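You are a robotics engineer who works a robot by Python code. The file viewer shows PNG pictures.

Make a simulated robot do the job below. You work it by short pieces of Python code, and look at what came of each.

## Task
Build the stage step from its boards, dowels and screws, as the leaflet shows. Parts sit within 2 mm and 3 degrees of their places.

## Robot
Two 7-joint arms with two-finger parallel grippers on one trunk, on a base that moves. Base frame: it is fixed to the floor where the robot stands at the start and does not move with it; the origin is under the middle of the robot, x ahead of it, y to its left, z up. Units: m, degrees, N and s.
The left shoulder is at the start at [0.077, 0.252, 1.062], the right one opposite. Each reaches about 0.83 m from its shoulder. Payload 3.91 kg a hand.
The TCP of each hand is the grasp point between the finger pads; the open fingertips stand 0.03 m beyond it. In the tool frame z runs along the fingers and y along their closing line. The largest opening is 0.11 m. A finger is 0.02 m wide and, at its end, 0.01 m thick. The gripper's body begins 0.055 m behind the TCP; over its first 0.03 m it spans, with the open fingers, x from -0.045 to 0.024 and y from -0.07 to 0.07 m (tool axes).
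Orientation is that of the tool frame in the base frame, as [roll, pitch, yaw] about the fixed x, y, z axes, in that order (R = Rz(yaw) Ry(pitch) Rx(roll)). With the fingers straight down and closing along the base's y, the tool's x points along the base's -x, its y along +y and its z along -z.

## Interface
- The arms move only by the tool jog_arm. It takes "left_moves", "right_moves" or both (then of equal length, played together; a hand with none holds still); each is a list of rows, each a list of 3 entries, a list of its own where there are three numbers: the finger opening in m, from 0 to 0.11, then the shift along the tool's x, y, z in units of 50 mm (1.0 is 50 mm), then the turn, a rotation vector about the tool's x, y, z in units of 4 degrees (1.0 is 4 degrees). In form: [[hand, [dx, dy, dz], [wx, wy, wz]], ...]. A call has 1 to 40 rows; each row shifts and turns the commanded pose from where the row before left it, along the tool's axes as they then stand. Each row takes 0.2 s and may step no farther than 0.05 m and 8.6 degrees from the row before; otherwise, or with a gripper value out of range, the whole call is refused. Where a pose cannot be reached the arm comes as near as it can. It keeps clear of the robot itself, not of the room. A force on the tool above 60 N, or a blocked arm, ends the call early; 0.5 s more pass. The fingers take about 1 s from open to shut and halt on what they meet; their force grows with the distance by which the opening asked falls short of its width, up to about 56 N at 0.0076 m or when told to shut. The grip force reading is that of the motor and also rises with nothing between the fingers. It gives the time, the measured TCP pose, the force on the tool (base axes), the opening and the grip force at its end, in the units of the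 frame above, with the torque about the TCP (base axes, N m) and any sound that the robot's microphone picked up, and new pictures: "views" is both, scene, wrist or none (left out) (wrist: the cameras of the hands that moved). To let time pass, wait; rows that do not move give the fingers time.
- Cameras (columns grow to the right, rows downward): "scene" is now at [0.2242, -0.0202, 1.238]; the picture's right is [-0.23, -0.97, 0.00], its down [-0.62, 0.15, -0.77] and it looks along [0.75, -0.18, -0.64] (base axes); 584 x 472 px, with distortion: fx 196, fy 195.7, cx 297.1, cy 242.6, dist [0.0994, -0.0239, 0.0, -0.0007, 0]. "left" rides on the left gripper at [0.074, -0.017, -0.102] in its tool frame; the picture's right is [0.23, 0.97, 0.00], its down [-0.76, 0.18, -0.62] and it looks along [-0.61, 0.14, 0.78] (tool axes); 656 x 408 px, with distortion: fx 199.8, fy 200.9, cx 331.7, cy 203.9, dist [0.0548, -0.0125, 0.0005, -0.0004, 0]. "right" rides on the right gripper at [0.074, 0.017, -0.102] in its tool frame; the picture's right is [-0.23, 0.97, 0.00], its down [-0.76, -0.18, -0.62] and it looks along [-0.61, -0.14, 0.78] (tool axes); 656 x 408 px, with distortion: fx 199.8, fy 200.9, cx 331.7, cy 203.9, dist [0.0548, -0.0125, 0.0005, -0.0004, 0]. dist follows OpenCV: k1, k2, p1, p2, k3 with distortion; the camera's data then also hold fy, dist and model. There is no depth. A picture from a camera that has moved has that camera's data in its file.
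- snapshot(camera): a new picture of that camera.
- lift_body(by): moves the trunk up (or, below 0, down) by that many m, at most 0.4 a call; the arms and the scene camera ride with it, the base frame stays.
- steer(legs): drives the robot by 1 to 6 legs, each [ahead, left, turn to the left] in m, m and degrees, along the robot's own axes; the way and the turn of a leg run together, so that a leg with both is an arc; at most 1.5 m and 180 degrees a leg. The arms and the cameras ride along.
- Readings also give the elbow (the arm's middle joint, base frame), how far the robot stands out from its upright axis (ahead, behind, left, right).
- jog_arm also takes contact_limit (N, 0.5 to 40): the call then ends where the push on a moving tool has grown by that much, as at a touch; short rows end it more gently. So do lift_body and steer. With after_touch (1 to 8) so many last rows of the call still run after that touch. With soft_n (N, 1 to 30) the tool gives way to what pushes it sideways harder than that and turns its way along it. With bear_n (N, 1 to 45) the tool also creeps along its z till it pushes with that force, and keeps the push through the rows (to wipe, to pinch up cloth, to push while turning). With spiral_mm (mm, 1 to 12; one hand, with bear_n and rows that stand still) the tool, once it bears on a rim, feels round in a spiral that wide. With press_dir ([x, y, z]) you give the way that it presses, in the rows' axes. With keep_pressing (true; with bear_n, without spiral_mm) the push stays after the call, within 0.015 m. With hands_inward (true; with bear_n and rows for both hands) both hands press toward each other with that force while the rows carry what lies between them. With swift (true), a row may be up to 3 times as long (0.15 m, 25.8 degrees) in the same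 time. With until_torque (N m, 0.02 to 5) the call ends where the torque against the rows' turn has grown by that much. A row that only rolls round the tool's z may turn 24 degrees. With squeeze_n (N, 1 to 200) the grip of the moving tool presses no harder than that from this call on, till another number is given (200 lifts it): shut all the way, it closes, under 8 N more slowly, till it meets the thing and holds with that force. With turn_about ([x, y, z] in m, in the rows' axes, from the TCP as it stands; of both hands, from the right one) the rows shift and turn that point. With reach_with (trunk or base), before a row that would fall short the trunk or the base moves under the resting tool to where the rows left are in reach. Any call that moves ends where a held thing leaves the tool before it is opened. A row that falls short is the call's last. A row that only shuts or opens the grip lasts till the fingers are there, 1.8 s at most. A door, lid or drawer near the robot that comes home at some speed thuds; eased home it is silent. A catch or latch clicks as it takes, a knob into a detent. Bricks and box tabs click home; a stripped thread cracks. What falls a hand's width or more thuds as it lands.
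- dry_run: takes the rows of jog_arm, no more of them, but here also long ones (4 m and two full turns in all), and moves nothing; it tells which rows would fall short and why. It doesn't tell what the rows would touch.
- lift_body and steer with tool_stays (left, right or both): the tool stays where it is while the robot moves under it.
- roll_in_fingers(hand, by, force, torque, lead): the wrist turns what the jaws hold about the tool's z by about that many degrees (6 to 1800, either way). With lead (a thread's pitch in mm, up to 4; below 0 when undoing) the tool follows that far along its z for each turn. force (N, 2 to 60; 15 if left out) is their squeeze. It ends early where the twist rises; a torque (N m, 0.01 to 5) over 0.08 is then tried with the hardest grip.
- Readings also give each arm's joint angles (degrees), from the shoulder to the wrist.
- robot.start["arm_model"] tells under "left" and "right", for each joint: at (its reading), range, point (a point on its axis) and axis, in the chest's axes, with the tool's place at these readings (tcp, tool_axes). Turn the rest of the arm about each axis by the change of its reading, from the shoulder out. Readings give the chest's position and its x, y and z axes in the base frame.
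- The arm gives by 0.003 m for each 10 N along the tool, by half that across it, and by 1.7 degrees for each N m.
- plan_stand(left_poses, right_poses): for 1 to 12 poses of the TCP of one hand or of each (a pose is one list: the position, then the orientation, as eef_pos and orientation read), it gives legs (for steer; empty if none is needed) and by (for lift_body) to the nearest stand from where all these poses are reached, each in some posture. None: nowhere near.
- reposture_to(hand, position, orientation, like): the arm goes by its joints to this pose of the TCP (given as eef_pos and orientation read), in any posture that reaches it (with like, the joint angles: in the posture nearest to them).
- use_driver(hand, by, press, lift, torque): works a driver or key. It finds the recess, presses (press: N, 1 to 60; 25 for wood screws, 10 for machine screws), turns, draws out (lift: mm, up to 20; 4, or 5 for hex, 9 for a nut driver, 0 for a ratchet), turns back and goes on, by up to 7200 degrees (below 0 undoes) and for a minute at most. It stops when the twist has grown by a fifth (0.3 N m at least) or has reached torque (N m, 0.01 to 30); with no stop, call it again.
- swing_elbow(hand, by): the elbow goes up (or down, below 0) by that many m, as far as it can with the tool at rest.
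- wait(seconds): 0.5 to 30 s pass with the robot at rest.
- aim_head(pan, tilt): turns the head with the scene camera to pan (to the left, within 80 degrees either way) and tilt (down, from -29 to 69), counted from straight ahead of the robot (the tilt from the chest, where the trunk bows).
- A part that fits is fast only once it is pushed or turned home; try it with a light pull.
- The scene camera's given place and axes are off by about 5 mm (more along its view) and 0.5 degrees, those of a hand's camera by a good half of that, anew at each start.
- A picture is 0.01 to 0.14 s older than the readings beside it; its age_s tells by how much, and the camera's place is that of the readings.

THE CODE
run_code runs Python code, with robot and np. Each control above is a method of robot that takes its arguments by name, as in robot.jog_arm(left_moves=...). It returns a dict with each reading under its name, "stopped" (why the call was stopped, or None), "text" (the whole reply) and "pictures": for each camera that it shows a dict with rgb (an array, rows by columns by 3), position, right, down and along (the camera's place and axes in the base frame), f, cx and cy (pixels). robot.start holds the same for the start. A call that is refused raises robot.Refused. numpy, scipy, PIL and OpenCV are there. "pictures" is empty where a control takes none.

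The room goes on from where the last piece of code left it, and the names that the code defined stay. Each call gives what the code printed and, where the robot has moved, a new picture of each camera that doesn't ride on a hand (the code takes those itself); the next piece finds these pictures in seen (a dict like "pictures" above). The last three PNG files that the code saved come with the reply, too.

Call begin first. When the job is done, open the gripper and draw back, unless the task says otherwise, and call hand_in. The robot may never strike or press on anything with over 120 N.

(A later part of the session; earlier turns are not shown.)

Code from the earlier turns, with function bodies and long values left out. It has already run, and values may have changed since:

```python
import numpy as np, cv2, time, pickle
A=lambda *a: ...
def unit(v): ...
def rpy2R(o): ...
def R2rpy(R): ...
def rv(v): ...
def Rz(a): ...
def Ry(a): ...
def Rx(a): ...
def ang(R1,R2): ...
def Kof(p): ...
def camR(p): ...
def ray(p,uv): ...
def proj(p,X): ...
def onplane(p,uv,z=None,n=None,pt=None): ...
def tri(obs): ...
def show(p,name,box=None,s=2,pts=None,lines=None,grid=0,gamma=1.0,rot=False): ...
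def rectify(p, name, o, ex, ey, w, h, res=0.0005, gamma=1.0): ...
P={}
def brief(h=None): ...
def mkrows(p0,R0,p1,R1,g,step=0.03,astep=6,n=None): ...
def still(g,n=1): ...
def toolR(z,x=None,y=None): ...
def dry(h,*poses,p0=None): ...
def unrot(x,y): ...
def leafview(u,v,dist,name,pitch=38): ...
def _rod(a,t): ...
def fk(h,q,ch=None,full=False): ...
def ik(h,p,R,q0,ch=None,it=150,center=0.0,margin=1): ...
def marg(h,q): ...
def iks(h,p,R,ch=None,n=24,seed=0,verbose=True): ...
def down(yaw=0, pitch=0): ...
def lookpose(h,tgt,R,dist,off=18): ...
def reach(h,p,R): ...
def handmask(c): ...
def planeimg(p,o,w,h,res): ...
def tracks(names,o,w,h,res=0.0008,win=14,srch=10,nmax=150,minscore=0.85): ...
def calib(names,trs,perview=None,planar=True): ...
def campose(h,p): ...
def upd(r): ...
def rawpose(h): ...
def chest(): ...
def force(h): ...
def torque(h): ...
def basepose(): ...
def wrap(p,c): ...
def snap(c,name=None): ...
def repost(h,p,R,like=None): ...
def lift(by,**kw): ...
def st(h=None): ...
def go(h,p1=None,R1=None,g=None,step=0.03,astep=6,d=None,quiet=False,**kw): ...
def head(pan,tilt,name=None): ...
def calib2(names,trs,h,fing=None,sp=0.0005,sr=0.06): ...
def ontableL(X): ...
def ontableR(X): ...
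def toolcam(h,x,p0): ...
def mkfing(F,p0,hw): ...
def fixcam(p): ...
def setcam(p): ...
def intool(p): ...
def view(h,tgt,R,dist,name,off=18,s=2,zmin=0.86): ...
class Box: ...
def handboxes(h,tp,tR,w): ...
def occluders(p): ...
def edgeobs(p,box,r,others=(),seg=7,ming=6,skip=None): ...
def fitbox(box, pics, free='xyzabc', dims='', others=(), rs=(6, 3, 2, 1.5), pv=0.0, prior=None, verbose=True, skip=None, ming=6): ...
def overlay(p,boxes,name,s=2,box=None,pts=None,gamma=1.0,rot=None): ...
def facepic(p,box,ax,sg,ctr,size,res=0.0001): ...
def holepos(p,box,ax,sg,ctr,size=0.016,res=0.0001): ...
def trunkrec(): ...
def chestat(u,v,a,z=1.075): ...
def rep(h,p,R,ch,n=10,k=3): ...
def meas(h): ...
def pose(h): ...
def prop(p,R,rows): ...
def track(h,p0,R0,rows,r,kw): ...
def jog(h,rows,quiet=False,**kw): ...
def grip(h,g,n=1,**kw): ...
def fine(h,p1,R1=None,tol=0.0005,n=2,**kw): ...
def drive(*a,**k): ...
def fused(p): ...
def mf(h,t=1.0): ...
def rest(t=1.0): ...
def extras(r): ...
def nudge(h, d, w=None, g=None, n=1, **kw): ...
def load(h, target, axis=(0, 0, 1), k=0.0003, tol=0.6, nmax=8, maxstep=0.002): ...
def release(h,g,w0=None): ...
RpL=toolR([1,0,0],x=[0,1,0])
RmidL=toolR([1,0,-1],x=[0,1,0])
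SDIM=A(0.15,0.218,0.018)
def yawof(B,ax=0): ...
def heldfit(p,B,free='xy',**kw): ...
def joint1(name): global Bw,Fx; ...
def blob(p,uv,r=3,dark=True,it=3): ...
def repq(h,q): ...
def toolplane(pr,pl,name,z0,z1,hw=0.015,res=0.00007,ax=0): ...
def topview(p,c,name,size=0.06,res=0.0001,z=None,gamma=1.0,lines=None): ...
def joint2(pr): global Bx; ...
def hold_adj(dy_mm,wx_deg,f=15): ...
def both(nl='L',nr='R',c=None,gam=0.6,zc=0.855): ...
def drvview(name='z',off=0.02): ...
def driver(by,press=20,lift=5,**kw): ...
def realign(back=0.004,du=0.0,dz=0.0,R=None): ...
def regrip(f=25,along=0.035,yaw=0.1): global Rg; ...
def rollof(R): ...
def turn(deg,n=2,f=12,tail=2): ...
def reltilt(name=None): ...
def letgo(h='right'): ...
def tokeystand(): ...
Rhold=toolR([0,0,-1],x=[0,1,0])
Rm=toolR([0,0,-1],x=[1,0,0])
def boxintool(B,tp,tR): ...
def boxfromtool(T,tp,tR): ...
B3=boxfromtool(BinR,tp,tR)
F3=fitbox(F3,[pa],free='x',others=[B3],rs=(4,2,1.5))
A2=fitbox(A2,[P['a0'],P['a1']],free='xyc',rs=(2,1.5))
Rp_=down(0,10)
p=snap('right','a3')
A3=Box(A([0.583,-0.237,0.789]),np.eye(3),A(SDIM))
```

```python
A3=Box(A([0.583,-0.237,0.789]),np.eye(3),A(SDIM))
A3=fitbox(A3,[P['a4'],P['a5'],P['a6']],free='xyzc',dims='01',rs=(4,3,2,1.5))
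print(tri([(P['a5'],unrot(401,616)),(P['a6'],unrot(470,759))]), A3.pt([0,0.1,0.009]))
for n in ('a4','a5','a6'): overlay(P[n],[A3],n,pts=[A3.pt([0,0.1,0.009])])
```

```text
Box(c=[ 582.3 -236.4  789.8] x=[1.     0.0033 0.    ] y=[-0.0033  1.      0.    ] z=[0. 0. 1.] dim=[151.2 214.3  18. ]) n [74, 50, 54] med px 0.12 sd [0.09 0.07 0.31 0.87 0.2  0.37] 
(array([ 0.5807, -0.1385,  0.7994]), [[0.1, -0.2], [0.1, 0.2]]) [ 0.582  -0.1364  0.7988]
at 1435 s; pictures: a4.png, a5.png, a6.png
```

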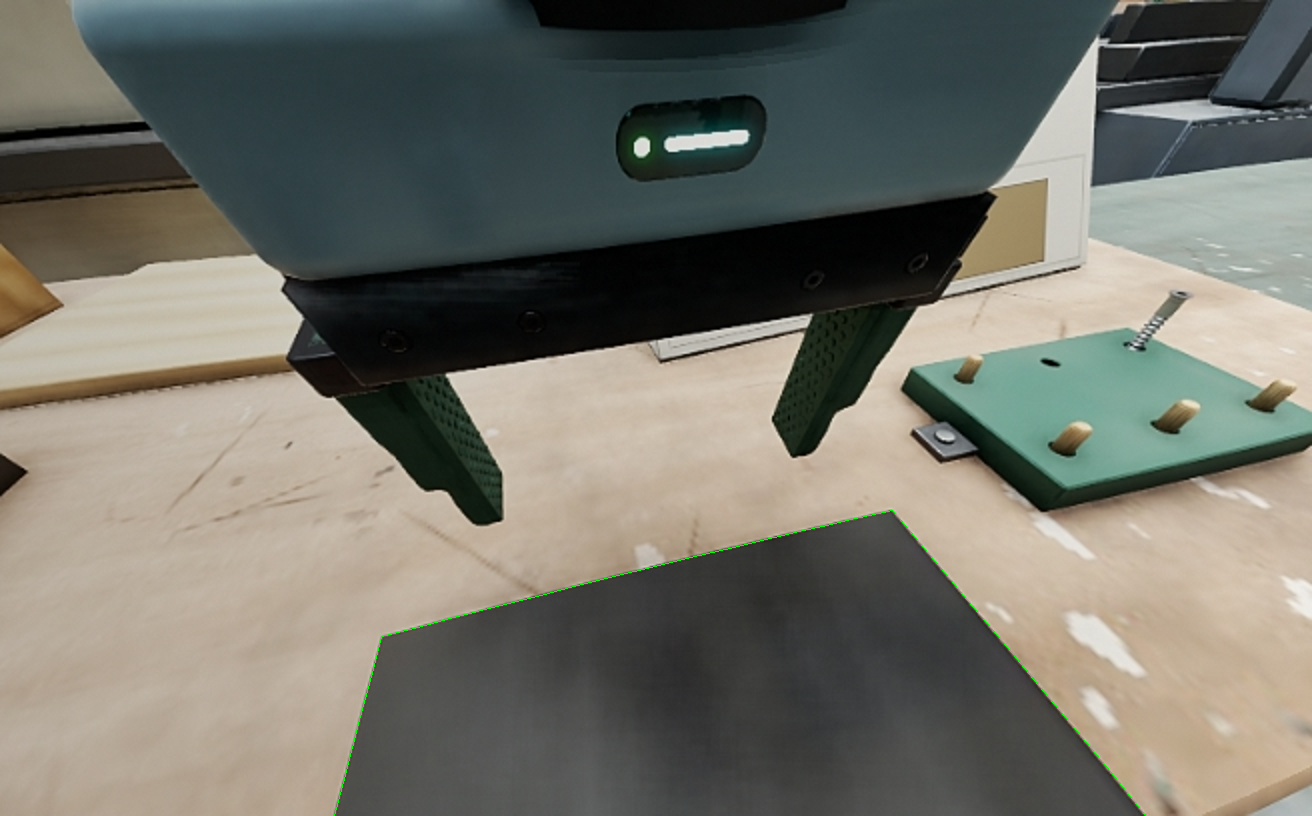

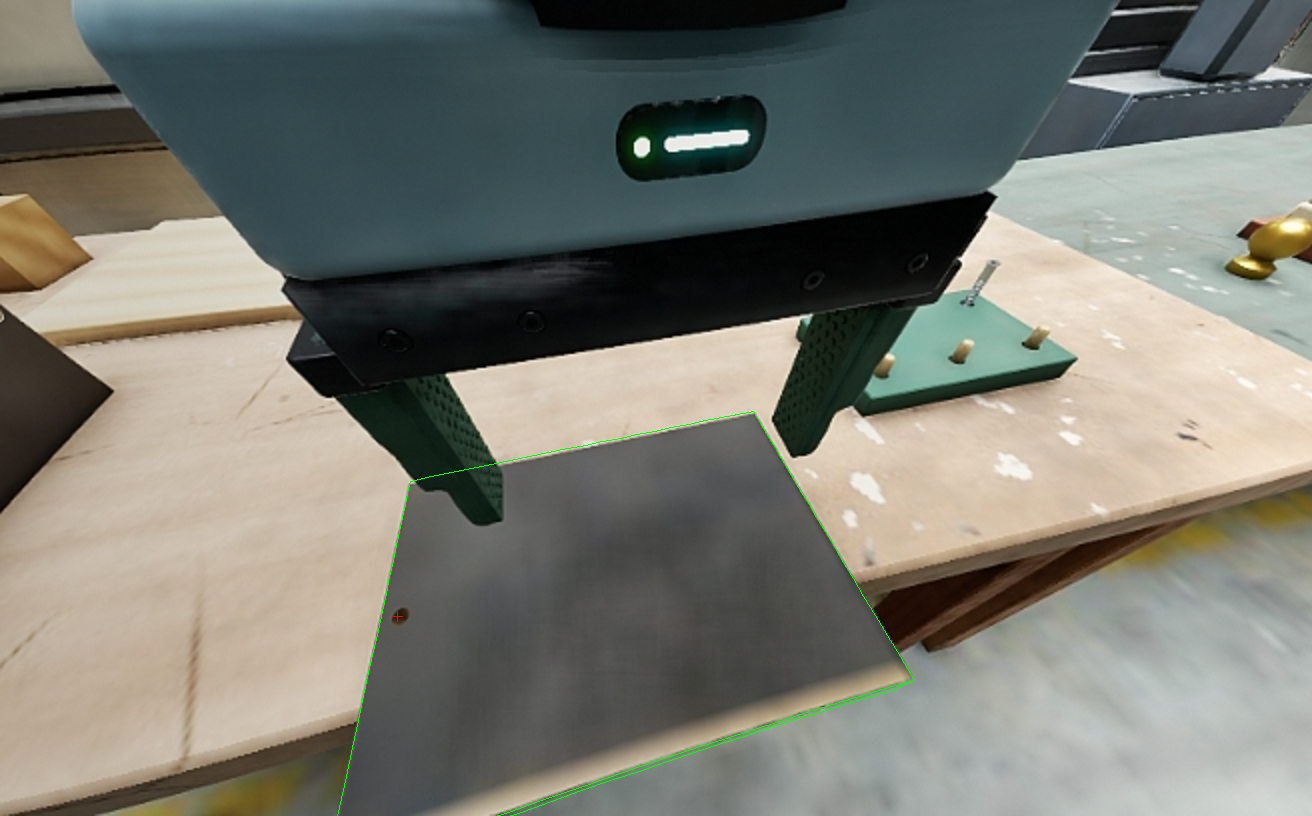

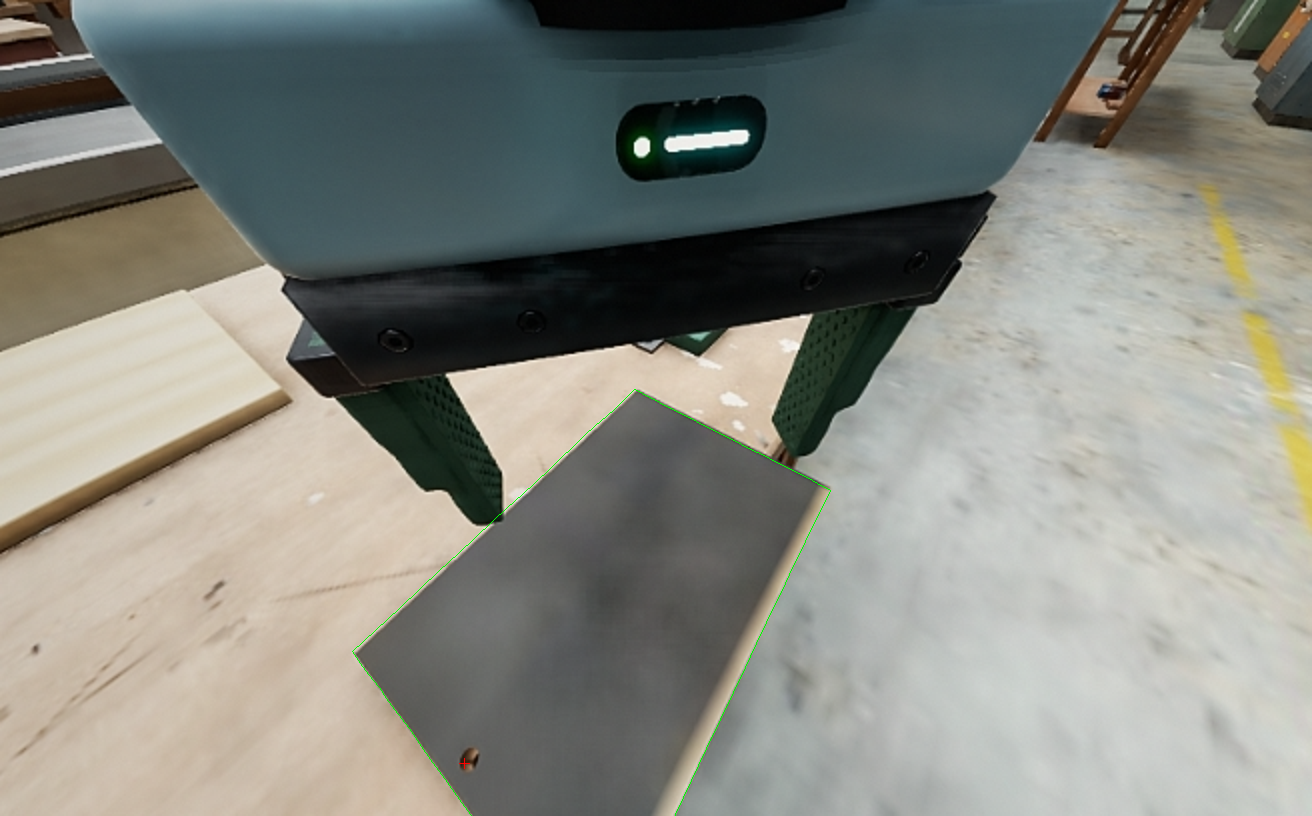

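```python
go('right',A([0.52,-0.36,1.04]),down(-30,5),g=0.05,step=0.04)
go('left',A([0.60,0.20,1.05]),down(-80,10),step=0.04)
drive(-0.08,-0.05,0)
drive(-0.2,-0.36,0); print(basepose()); st()
vL=-0.2014
print(dry('left',(A([0.40,vL,0.93]),RmidL),(A([0.43,vL,0.86]),RpL),(A([0.45,vL,0.789]),RpL),(A([0.516,vL,0.789]),RpL))['text'])
print(RmidL.round(2),RpL.round(2))
```

```text
right at [ 0.5198 -0.3603  1.0385] err [-0.2 -0.3 -1.5] 0.3deg F [ 0.   0.  -0.7] w 0.0919 q [136, 82, -71, 131, -70, 112, -96] 
left at [0.5997 0.1995 1.0502] err [-0.3 -0.5  0.2] 0.5deg F [ 0.2 -0.4  0.7] w 0.0396 q [138, 48, -78, 116, 112, -97, -9] 
drive None [-0.085  -0.0523  0.4   ] {}
drive None [-0.2055 -0.3605  0.1   ] {}
[-0.2055 -0.3605  0.1   ]
left p [ 0.2282 -0.1798  1.0499] x [-0.152  0.974 -0.17 ] z [ 0.026 -0.168 -0.985] F [-0.3 -0.2  0.3] T [ 0.04 -0.04 -0.04] w 0.0396 gf 0.0 q [138, 49, -78, 116, 112, -97, -10] elb [0.11 0.12 1.14]
right p [ 0.1397 -0.7372  1.0367] x [-0.856  0.51  -0.085] z [ 0.074 -0.042 -0.996] F [0.  0.  0.4] T [ 0.04 -0.04 -0.04] w 0.05 gf 0.1 q [136, 82, -71, 131, -70, 112, -96] elb [-0.06 -0.94  1.1 ]
12 every row is in reach
every row is in reach
[[ 0.    0.71  0.71]
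 [ 1.   -0.    0.  ]
 [ 0.    0.71 -0.71]] [[0. 0. 1.]
 [1. 0. 0.]
 [0. 1. 0.]]
at 1443 s; pictures: scene
```

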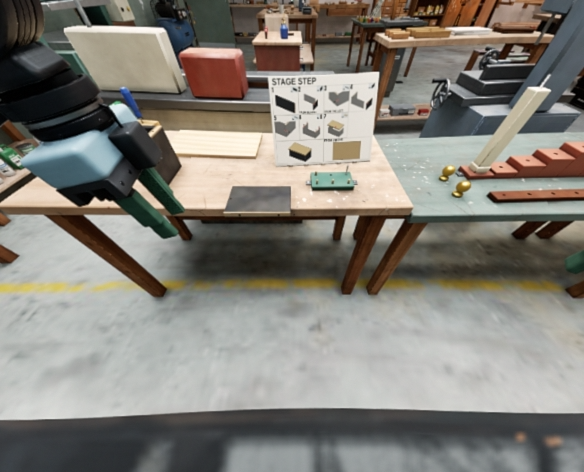

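```python
go('left',A([0.40,vL,0.93]),RmidL,g=0.05,step=0.04); p1=snap('left','a7')
go('left',A([0.43,vL,0.86]),RpL); p2=snap('left','a8')
A4=Box(A([0.5815,-0.2364,0.789]),np.eye(3),A([0.15,0.215,0.018]))
A4=fitbox(A4,[p1,p2],free='xyc',rs=(8,5,3,2,1.5))
overlay(p1,[A4],'a7',pts=[A4.pt([0,0.0985,0.009])]); overlay(p2,[A4],'a8',pts=[A4.pt([0,0.0985,0.009])])
```

```text
left at [ 0.3995 -0.2008  0.9308] err [-0.5  0.6  0.8] 0.3deg F [ 0.  -0.5  0. ] w 0.05 q [127, 41, -96, 113, 48, -74, -10] 
left at [ 0.4301 -0.2022  0.8606] err [ 0.1 -0.8  0.6] 0.5deg F [0.1 0.3 0.8] w 0.05 q [105, 37, -106, 106, -27, -77, 21] 
Box(c=[ 581.9 -238.9  789. ] x=[1.     0.0008 0.    ] y=[-0.0008  1.      0.    ] z=[0. 0. 1.] dim=[150. 215.  18.]) n [64, 35] med px 0.25 sd [0.17 0.62 2.7 ]
at 1447 s; pictures: scene, a7.png, a8.png
```

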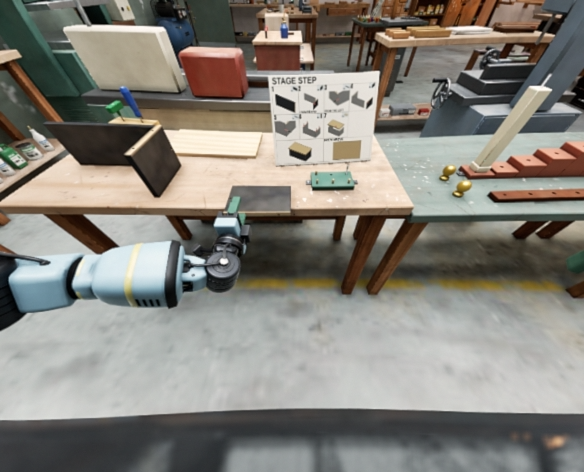

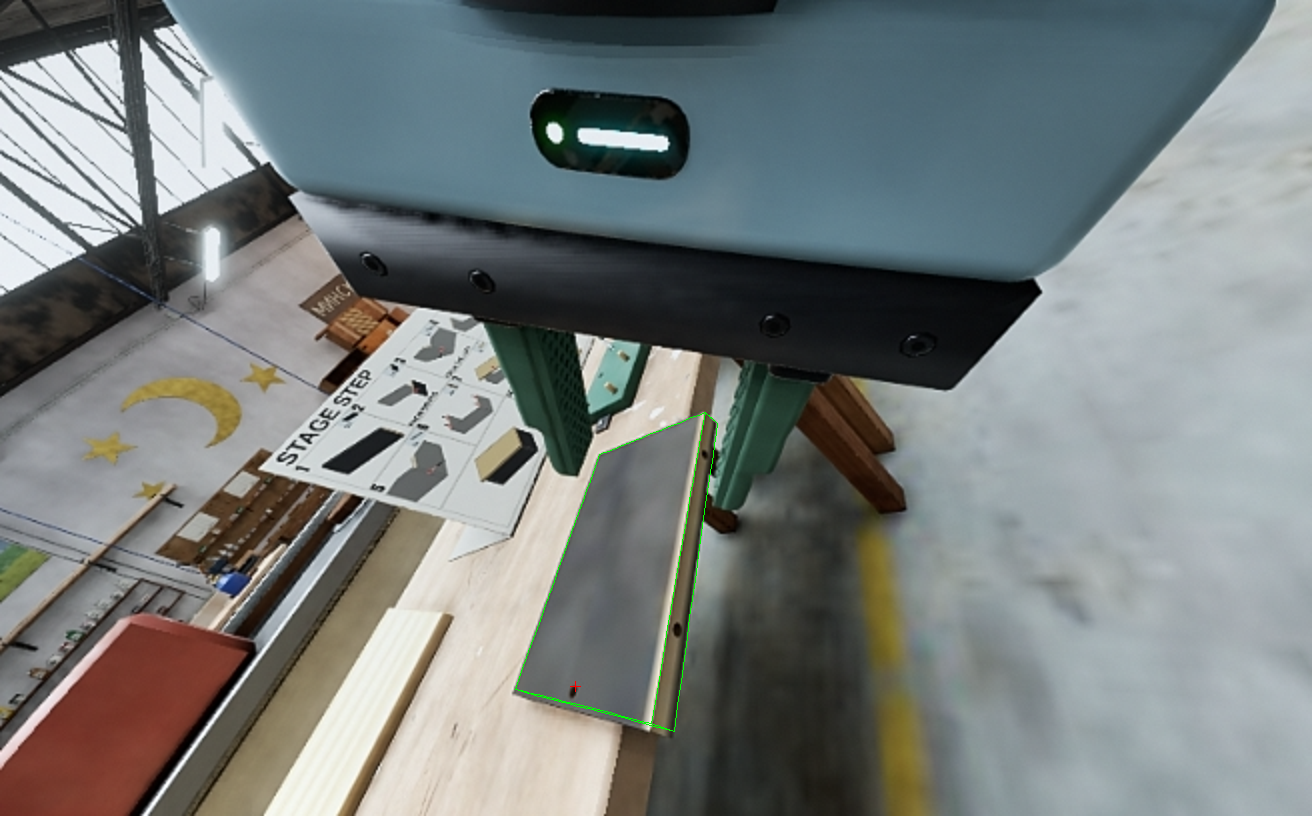

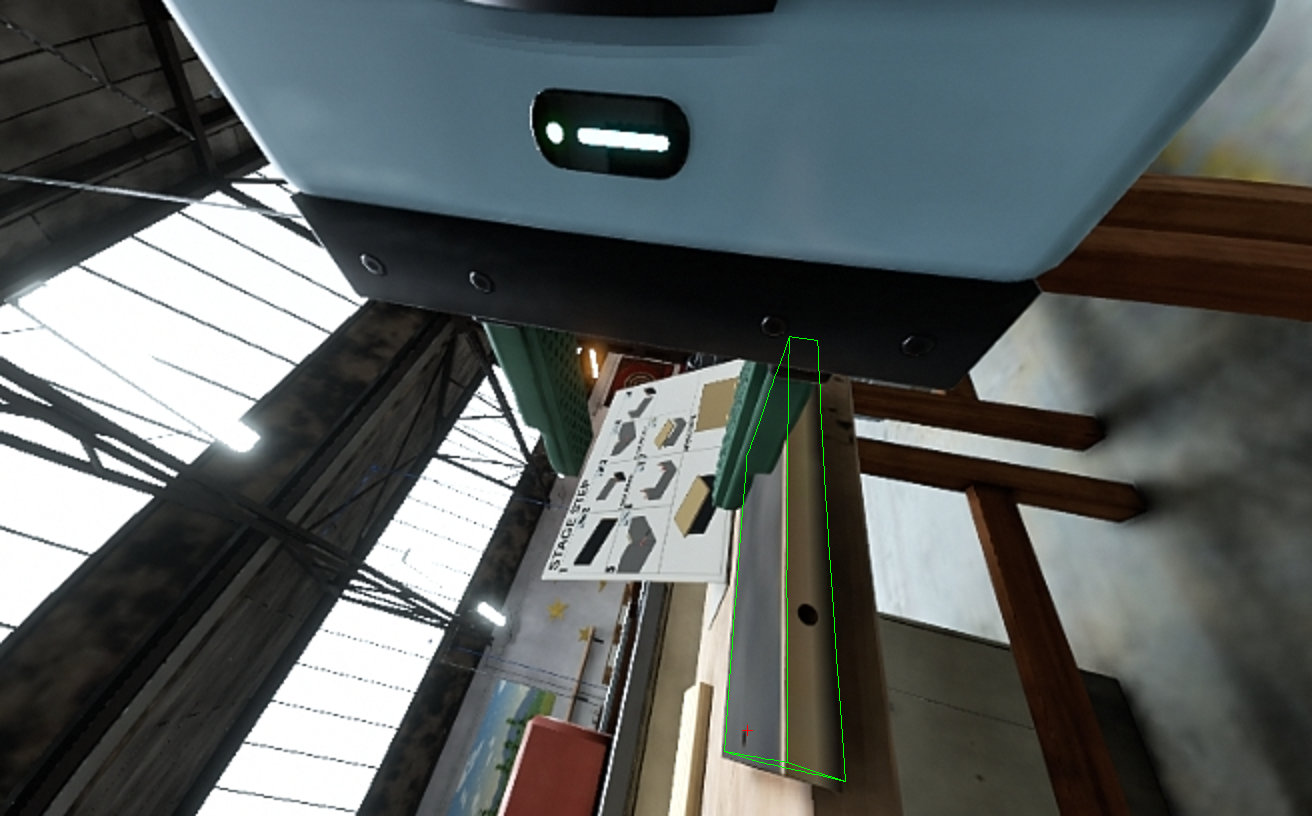

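```python
go('left',A([0.45,vL,0.789]),RpL); p3=snap('left','a9')
A4=Box(A([0.582,-0.2355,0.789]),np.eye(3),A([0.15,0.217,0.018]))
A4=fitbox(A4,[p1,p2,p3],free='xyzc',dims='1',rs=(3,2,1.5))
overlay(p3,[A4],'a9'); overlay(p1,[A4],'a7',box=None,pts=[A4.pt([0,A4.dim[1]/2-0.009,0.009])])
print(onplane(p1,unrot(620,730),z=0.78),onplane(p1,unrot(608,810),z=0.78))
```

```text
left at [ 0.4507 -0.2012  0.7897] err [0.7 0.2 0.7] 0.4deg F [ 1.   0.6 -0.5] w 0.05 q [99, 32, -108, 92, -33, -72, 29] 
Box(c=[ 581.5 -236.8  789.5] x=[1.     0.0015 0.    ] y=[-0.0015  1.      0.    ] z=[0. 0. 1.] dim=[150.  218.2  18. ]) n [67, 37, 28] med px 0.21 sd [0.18 0.33 0.08 2.22 0.66] 
[ 0.5492 -0.1253  0.78  ] [ 0.5457 -0.0923  0.78  ]
at 1448 s; pictures: scene, a9.png, a7.png
```

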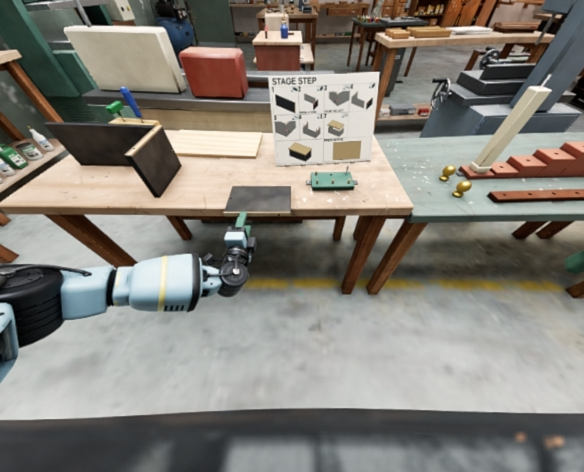

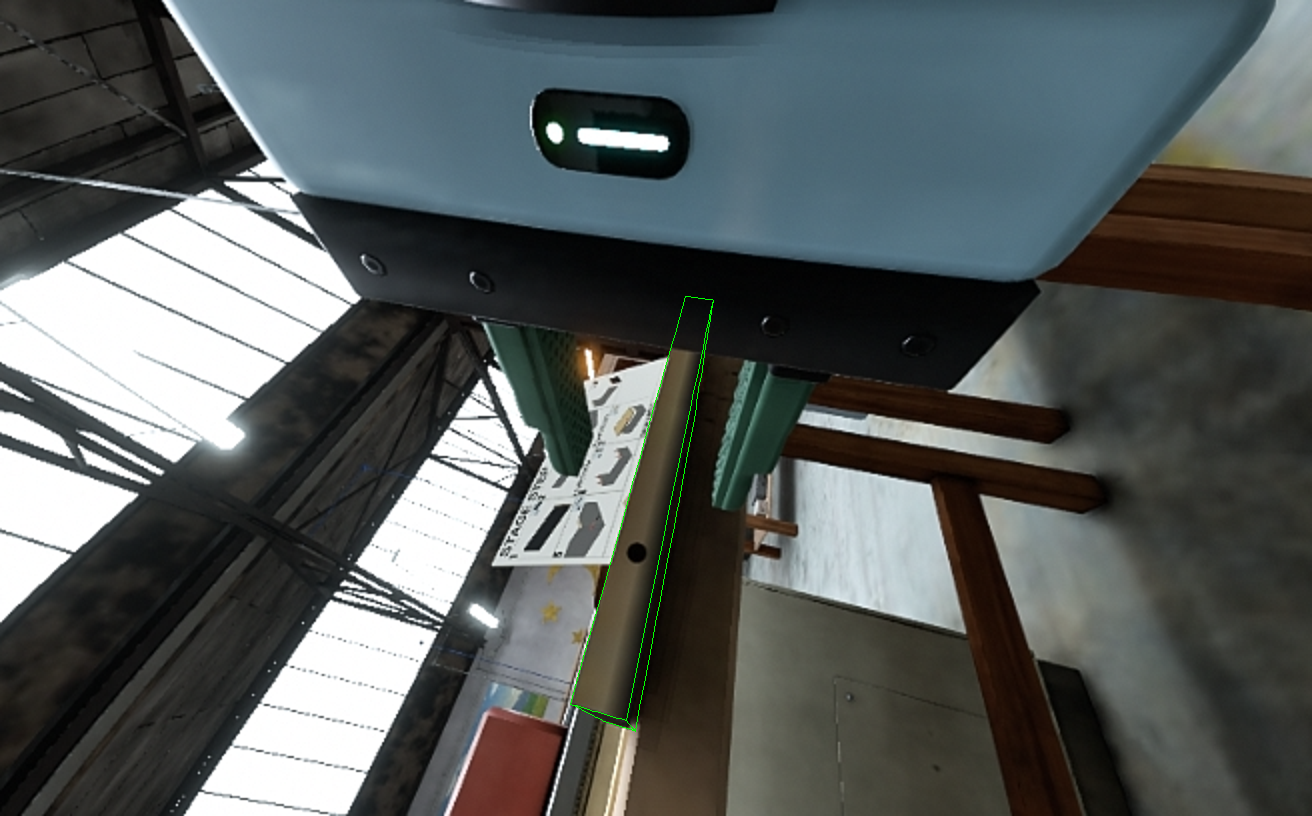

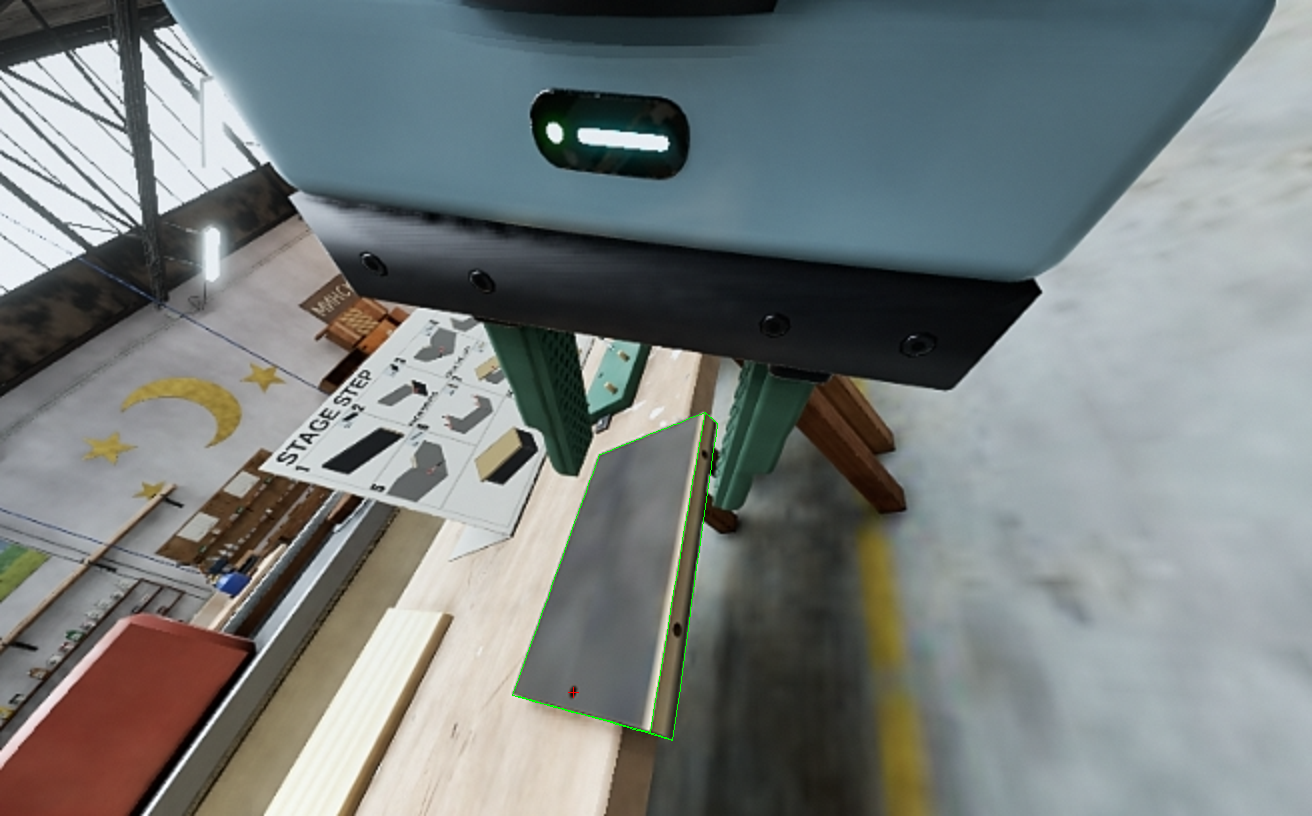

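```python
vL=-0.2018
r=go('left',A([0.513,vL,0.789]),RpL,step=0.006,contact_limit=3)
fine('left',A([0.5135,vL,0.789]),RpL)
p=snap('left','a10'); overlay(p,[A4],'a10')
grip('left',0.026); grip('left',0.0,squeeze_n=10); st('left')
```

```text
left at [ 0.5147 -0.1996  0.7874] err [ 1.7  2.2 -1.6] 0.3deg F [ 1.   0.4 -0.5] w 0.05 q [100, 26, -106, 76, -32, -62, 33] 
left fine [ 0.5133 -0.2023  0.7894] err [-0.2 -0.5  0.4] 0.42deg F [-0.2 -0.1  0. ] q [100, 26, -106, 77, -32, -62, 32]
grip left 0.026 0.0 F [-0.6  0.2  0.6] T [ 0.03 -0.01  0.01] 
grip left 0.0177 11.1 F [-0.5 -0.   0.1] T [0.02 0.09 0.04] 
left p [ 0.5131 -0.2027  0.7894] x [0.002 1.    0.002] z [ 1.    -0.002 -0.002] F [-0.5 -0.   0.1] T [0.02 0.09 0.04] w 0.0177 gf 11.1 q [100, 26, -106, 77, -32, -62, 32] elb [0.16 0.01 0.94]
at 1455 s; pictures: scene, a10.png
```

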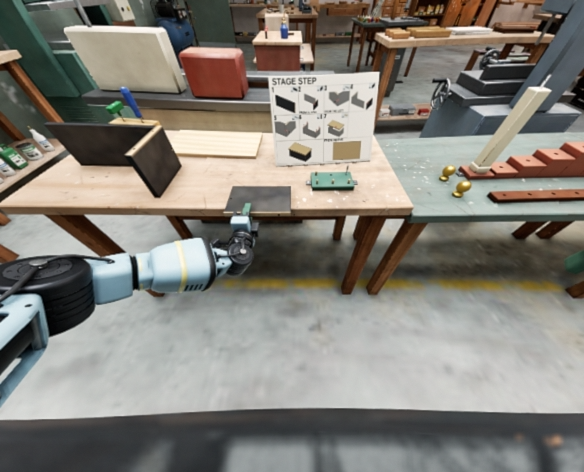

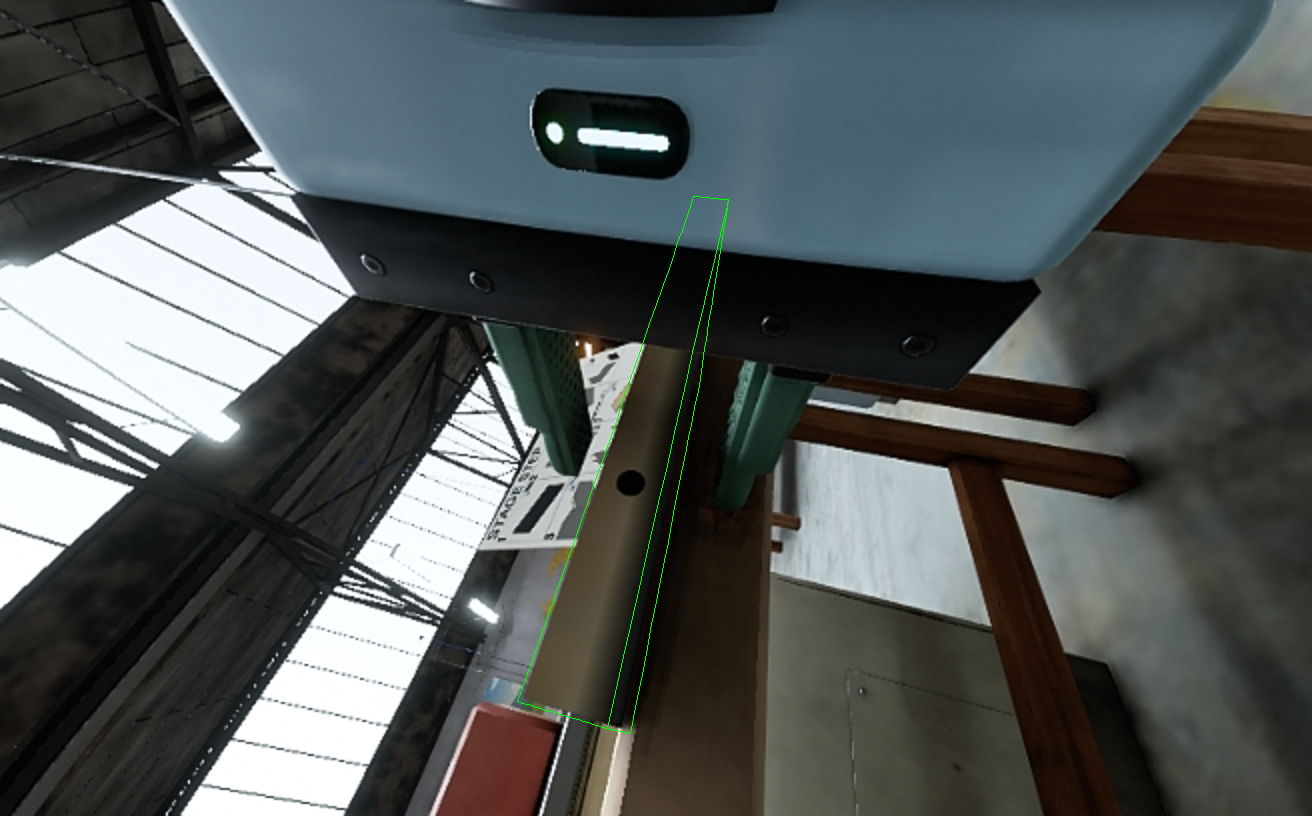

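```python
grip('left',0.0,squeeze_n=200)
tp,tR=pose('left'); A4.dim=A(SDIM); AinL=boxintool(A4,tp,tR); print(AinL[0])
go('left',d=[0,0,0.02],step=0.004); print(mf('left'),torque('left'))
go('left',A([0.47,vL,0.93]),RpL,step=0.015)
RdL=toolR([0,0,-1],x=[0,1,0])
go('left',A([0.42,vL,0.98]),RmidL,step=0.015,astep=4)
go('left',A([0.36,vL,0.99]),RdL,step=0.015,astep=4)
st('left')
p=snap('left','a11'); tp,tR=pose('left'); overlay(p,[boxfromtool(AinL,tp,tR)],'a11')
```

```text
grip left 0.0177 55.8 F [-0.2 -0.4 -1. ] T [0.05 0.07 0.03] 
[-0.0339  0.0003  0.0685]
left at [ 0.5126 -0.2029  0.8098] err [-0.4 -0.1  0.2] 0.1deg F [ 0.7 -0.4 -3.5] w 0.0177 q [102, 27, -106, 81, -30, -63, 30] 
[-0.1667  0.1078 -3.9   ] [0.1335 0.2575 0.03  ]
left at [ 0.4696 -0.2013  0.9301] err [-0.4  0.5  0.1] 0.4deg F [ 0.6 -0.  -4.2] w 0.0177 q [113, 37, -103, 104, -18, -71, 17] 
left at [ 0.4203 -0.2009  0.9796] err [ 0.3  0.9 -0.4] 0.4deg F [ 0.2  0.2 -3.4] w 0.0177 q [131, 39, -94, 108, 54, -75, -16] 
left at [ 0.3603 -0.2018  0.9896] err [ 0.3 -0.  -0.4] 0.1deg F [-0.1 -0.1 -4.2] w 0.0177 q [134, 31, -89, 86, 100, -98, -34] 
left p [ 0.3603 -0.2018  0.9896] x [-0.  1.  0.] z [-0.002 -0.    -1.   ] F [-0.1 -0.1 -4.2] T [ 0.17 -0.   -0.01] w 0.0177 gf 56.0 q [134, 31, -89, 86, 100, -98, -34] elb [0.16 0.03 1.13]
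at 1467 s; pictures: scene, a11.png
```

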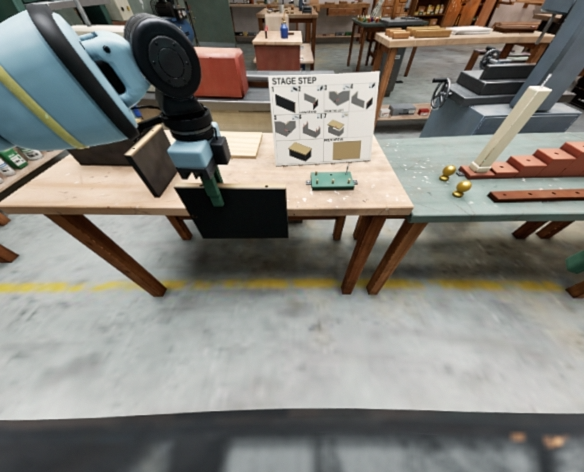

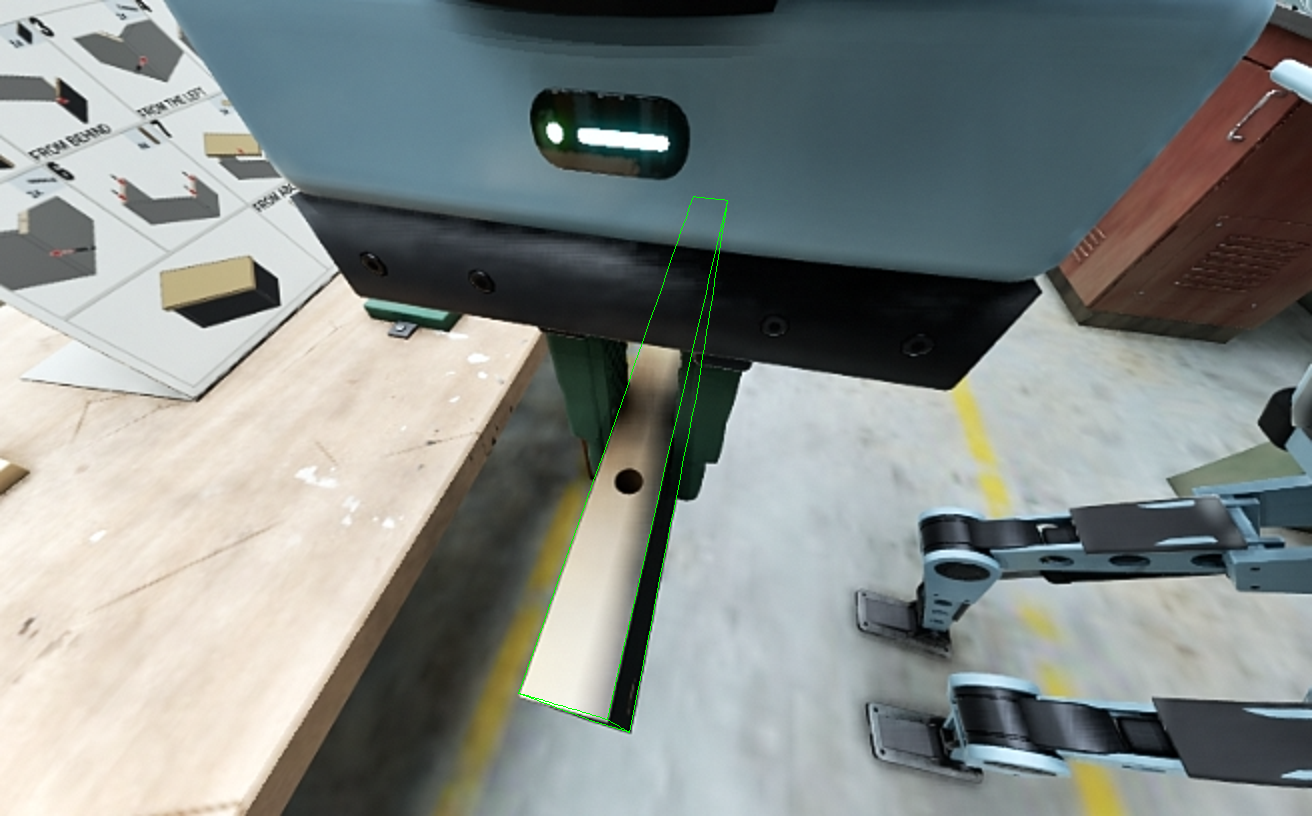

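```python
RuL=toolR([0,0,-1],x=[1,0,0])
go('left',A([0.35,vL+0.02,0.99]),RuL,astep=4); st('left')
drive(-0.2,0.41,0)
drive(0.2,0.41,0); print(basepose()); st()
p=snap('left','a12'); tp,tR=pose('left'); overlay(p,[boxfromtool(AinL,tp,tR),F3,B3],'a12')
```

```text
left at [ 0.3496 -0.1811  0.9904] err [-0.4  0.7  0.4] 0.6deg F [ 0.8  0.8 -3.7] w 0.0177 q [131, 34, -84, 89, 98, -101, -124] 
left p [ 0.3496 -0.1811  0.9904] x [ 1.     0.005 -0.009] z [-0.009  0.003 -1.   ] F [ 0.8  0.8 -3.7] T [ 0.01 -0.13  0.03] w 0.0177 gf 55.6 q [131, 34, -84, 89, 98, -101, -124] elb [0.16 0.05 1.12]
drive None [-0.1967  0.4041 -0.4   ] {}
drive None [0.2028 0.41   0.1   ] {}
[0.2028 0.41   0.1   ]
left p [0.7576 0.5964 0.9908] x [ 1.     0.014 -0.009] z [-0.009  0.002 -1.   ] F [ 1.   0.7 -3.8] T [ 0.01 -0.16  0.04] w 0.0177 gf 55.6 q [131, 34, -84, 89, 98, -101, -123] elb [0.57 0.83 1.12]
right p [0.55   0.0395 1.0376] x [-0.858  0.506 -0.085] z [ 0.074 -0.043 -0.996] F [-0.1 -0.2 -0.6] T [-0.02  0.    0.01] w 0.05 gf 0.1 q [137, 82, -72, 131, -71, 112, -96] elb [ 0.35 -0.16  1.1 ]
at 1481 s; pictures: scene, a12.png
```

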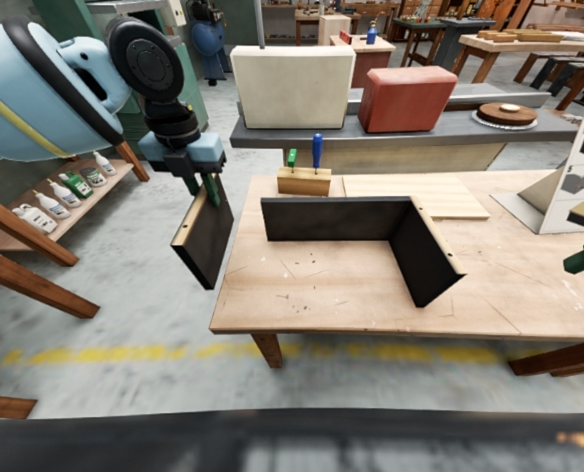

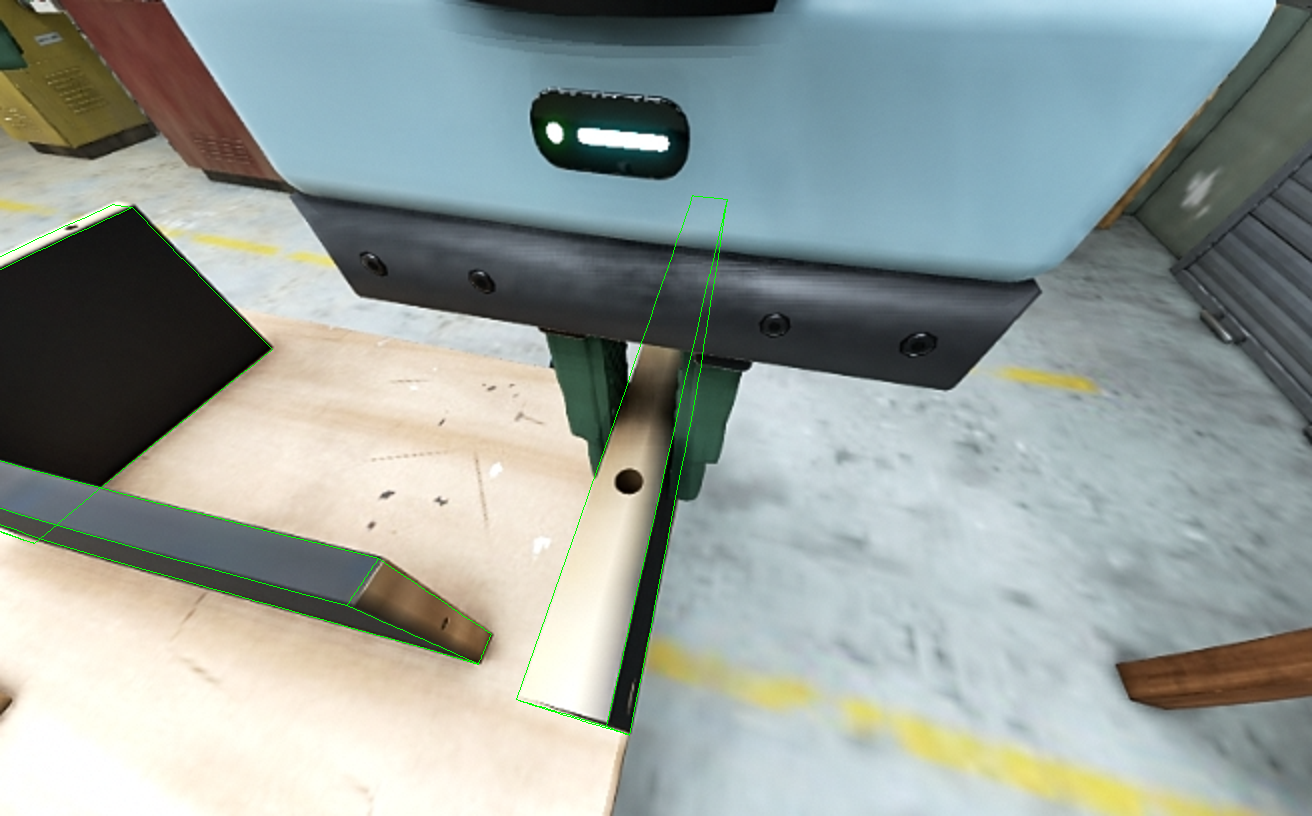

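```python
p0=p
go('left',A([0.745,0.57,0.96]),RuL,step=0.015); p1=snap('left','a13')
go('left',A([0.745,0.533,0.932]),RuL,step=0.008,contact_limit=3); p2=snap('left','a14')
tp,tR=pose('left'); A5=boxfromtool(AinL,tp,tR)
F4=F3.copy(); F4.R=Rz(180.13); F4.c[2]=0.855
F4=fitbox(F4,[p0,p1,p2],free='xyc',others=[B3],rs=(3,2,1.5))
overlay(p2,[A5,F4],'a14',pts=[F4.pt([0,-0.18,0])])
go('right',A([0.66,0.22,1.04]),Rhold,step=0.04,astep=8)
print(dry('right',(A([0.76,0.40,1.02]),toolR([0,0,-1],x=[0,-1,0])))['text'])
```

```text
left at [0.7447 0.5698 0.9612] err [-0.3 -0.2  1.2] 0.4deg F [ 0.5  0.8 -3.6] w 0.0177 q [128, 33, -85, 94, 96, -98, -119] 
left at [0.7446 0.532  0.9312] err [-0.4 -1.  -0.8] 0.1deg F [-0.2 -0.7 -4.5] w 0.0177 q [127, 28, -88, 92, 94, -94, -116] 
Box(c=[811.9 321.1 855. ] x=[-1.     -0.0051  0.    ] y=[ 0.0051 -1.      0.    ] z=[0. 0. 1.] dim=[ 17.  360.  149.5]) n [99, 61, 77] med px 0.29 sd [0.06 0.09 0.47] 
right at [0.6603 0.2196 1.037 ] err [ 0.3 -0.4 -3. ] 0.2deg F [-0.4 -0.7  0. ] w 0.05 q [138, 44, -81, 110, -72, 104, -20] 
15 right hand would fall short: row 13, 14, 15 (row 13: joint 7 at its end (1 is at the shoulder); short by 0.006 m and 5.0 degrees; another posture of the arm reaches the last pose; with reach_with the robot looks for a place from which the rows are in reach)
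right hand would fall short: row 13, 14, 15 (row 13: joint 7 at its end (1 is at the shoulder); short by 0.006 m and 5.0 degrees; another posture of the arm reaches the last pose; with reach_with the robot looks for a place from which the rows are in reach)
at 1488 s; pictures: scene, a14.png
```

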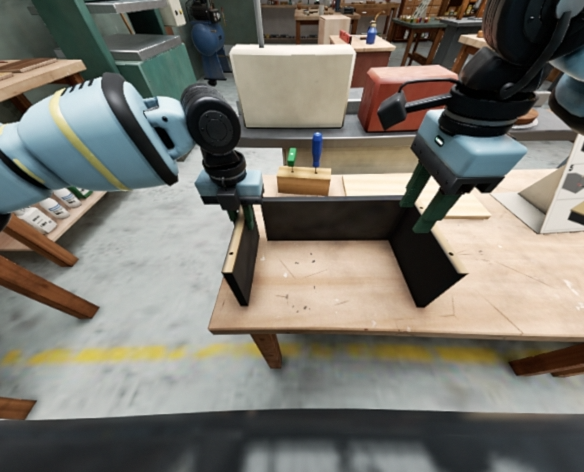

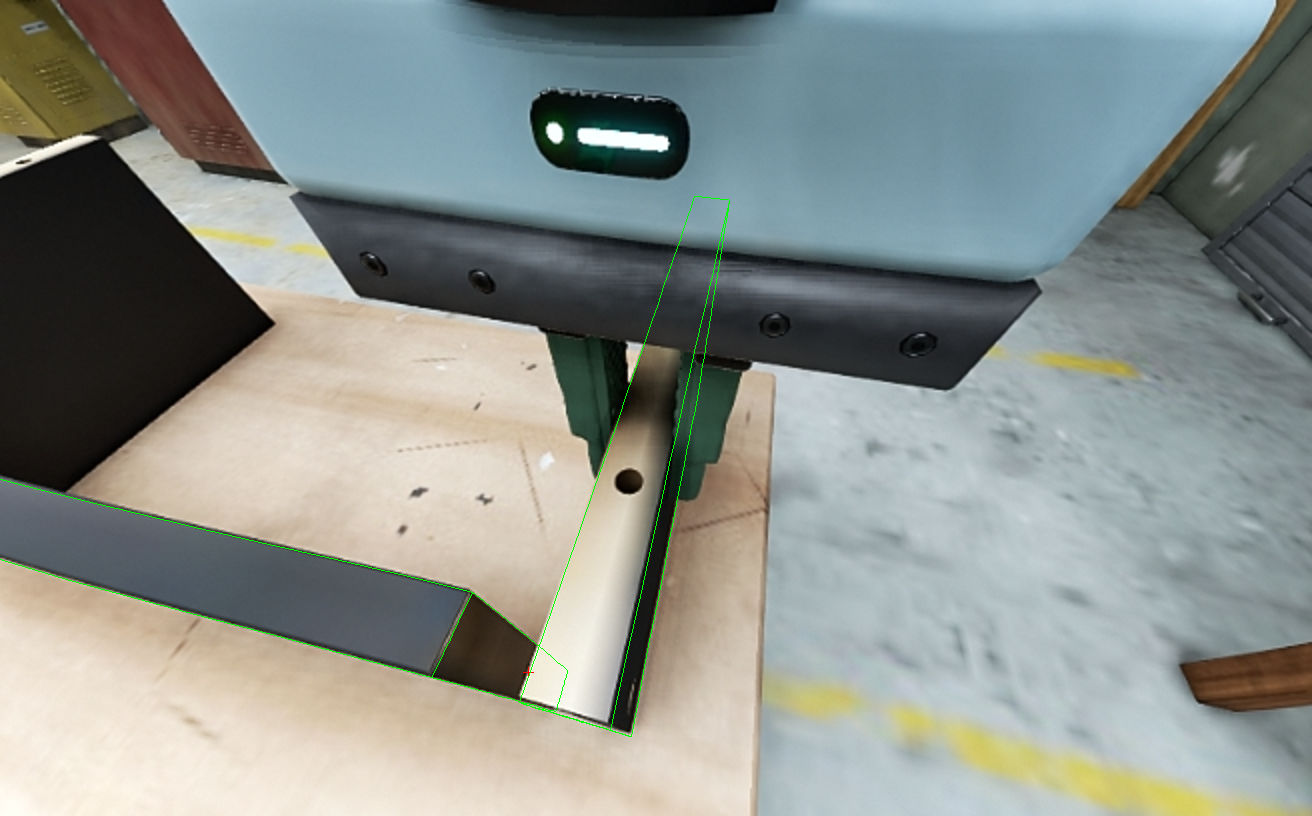

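```python
go('right',A([0.70,0.22,1.04]),Rm,astep=8)
Rv=toolR([0,0.25,-1],x=[0.1,-1,0])
go('right',A([0.70,0.29,0.99]),Rv,astep=8)
pr=snap('right','a15'); tp,tR=pose('left'); A5=boxfromtool(AinL,tp,tR)
print(A5)
A6=fitbox(A5.copy(),[pr,p2],free='xyzabc',others=[F4],rs=(3,2,1.5))
overlay(pr,[A6,F4],'a15',pts=[A6.pt([0,0.1,0.009])])
```

```text
right at [0.7002 0.2195 1.041 ] err [ 0.2 -0.5  1. ] 0.4deg F [ 0.8  0.4 -0.9] w 0.05 q [143, 41, -90, 101, -71, 100, 63] 
right at [0.6998 0.2906 0.9905] err [-0.2  0.6  0.5] 0.3deg F [ 0.2  0.2 -0.4] w 0.05 q [142, 39, -97, 104, -67, 79, 149] 
Box(c=[710.8 531.6 862.6] x=[ 0.005  -0.0052 -1.    ] y=[1.     0.0018 0.0049] z=[ 0.0017 -1.      0.0052] dim=[150. 218.  18.])
Box(c=[710.3 531.2 860. ] x=[ 0.0023  0.0003 -1.    ] y=[1.     0.0003 0.0023] z=[ 0.0003 -1.     -0.0003] dim=[150. 218.  18.]) n [8, 55] med px 0.08 sd [0.36 0.18 0.44 1.1  4.94 2.38]
at 1494 s; pictures: scene, a15.png
```

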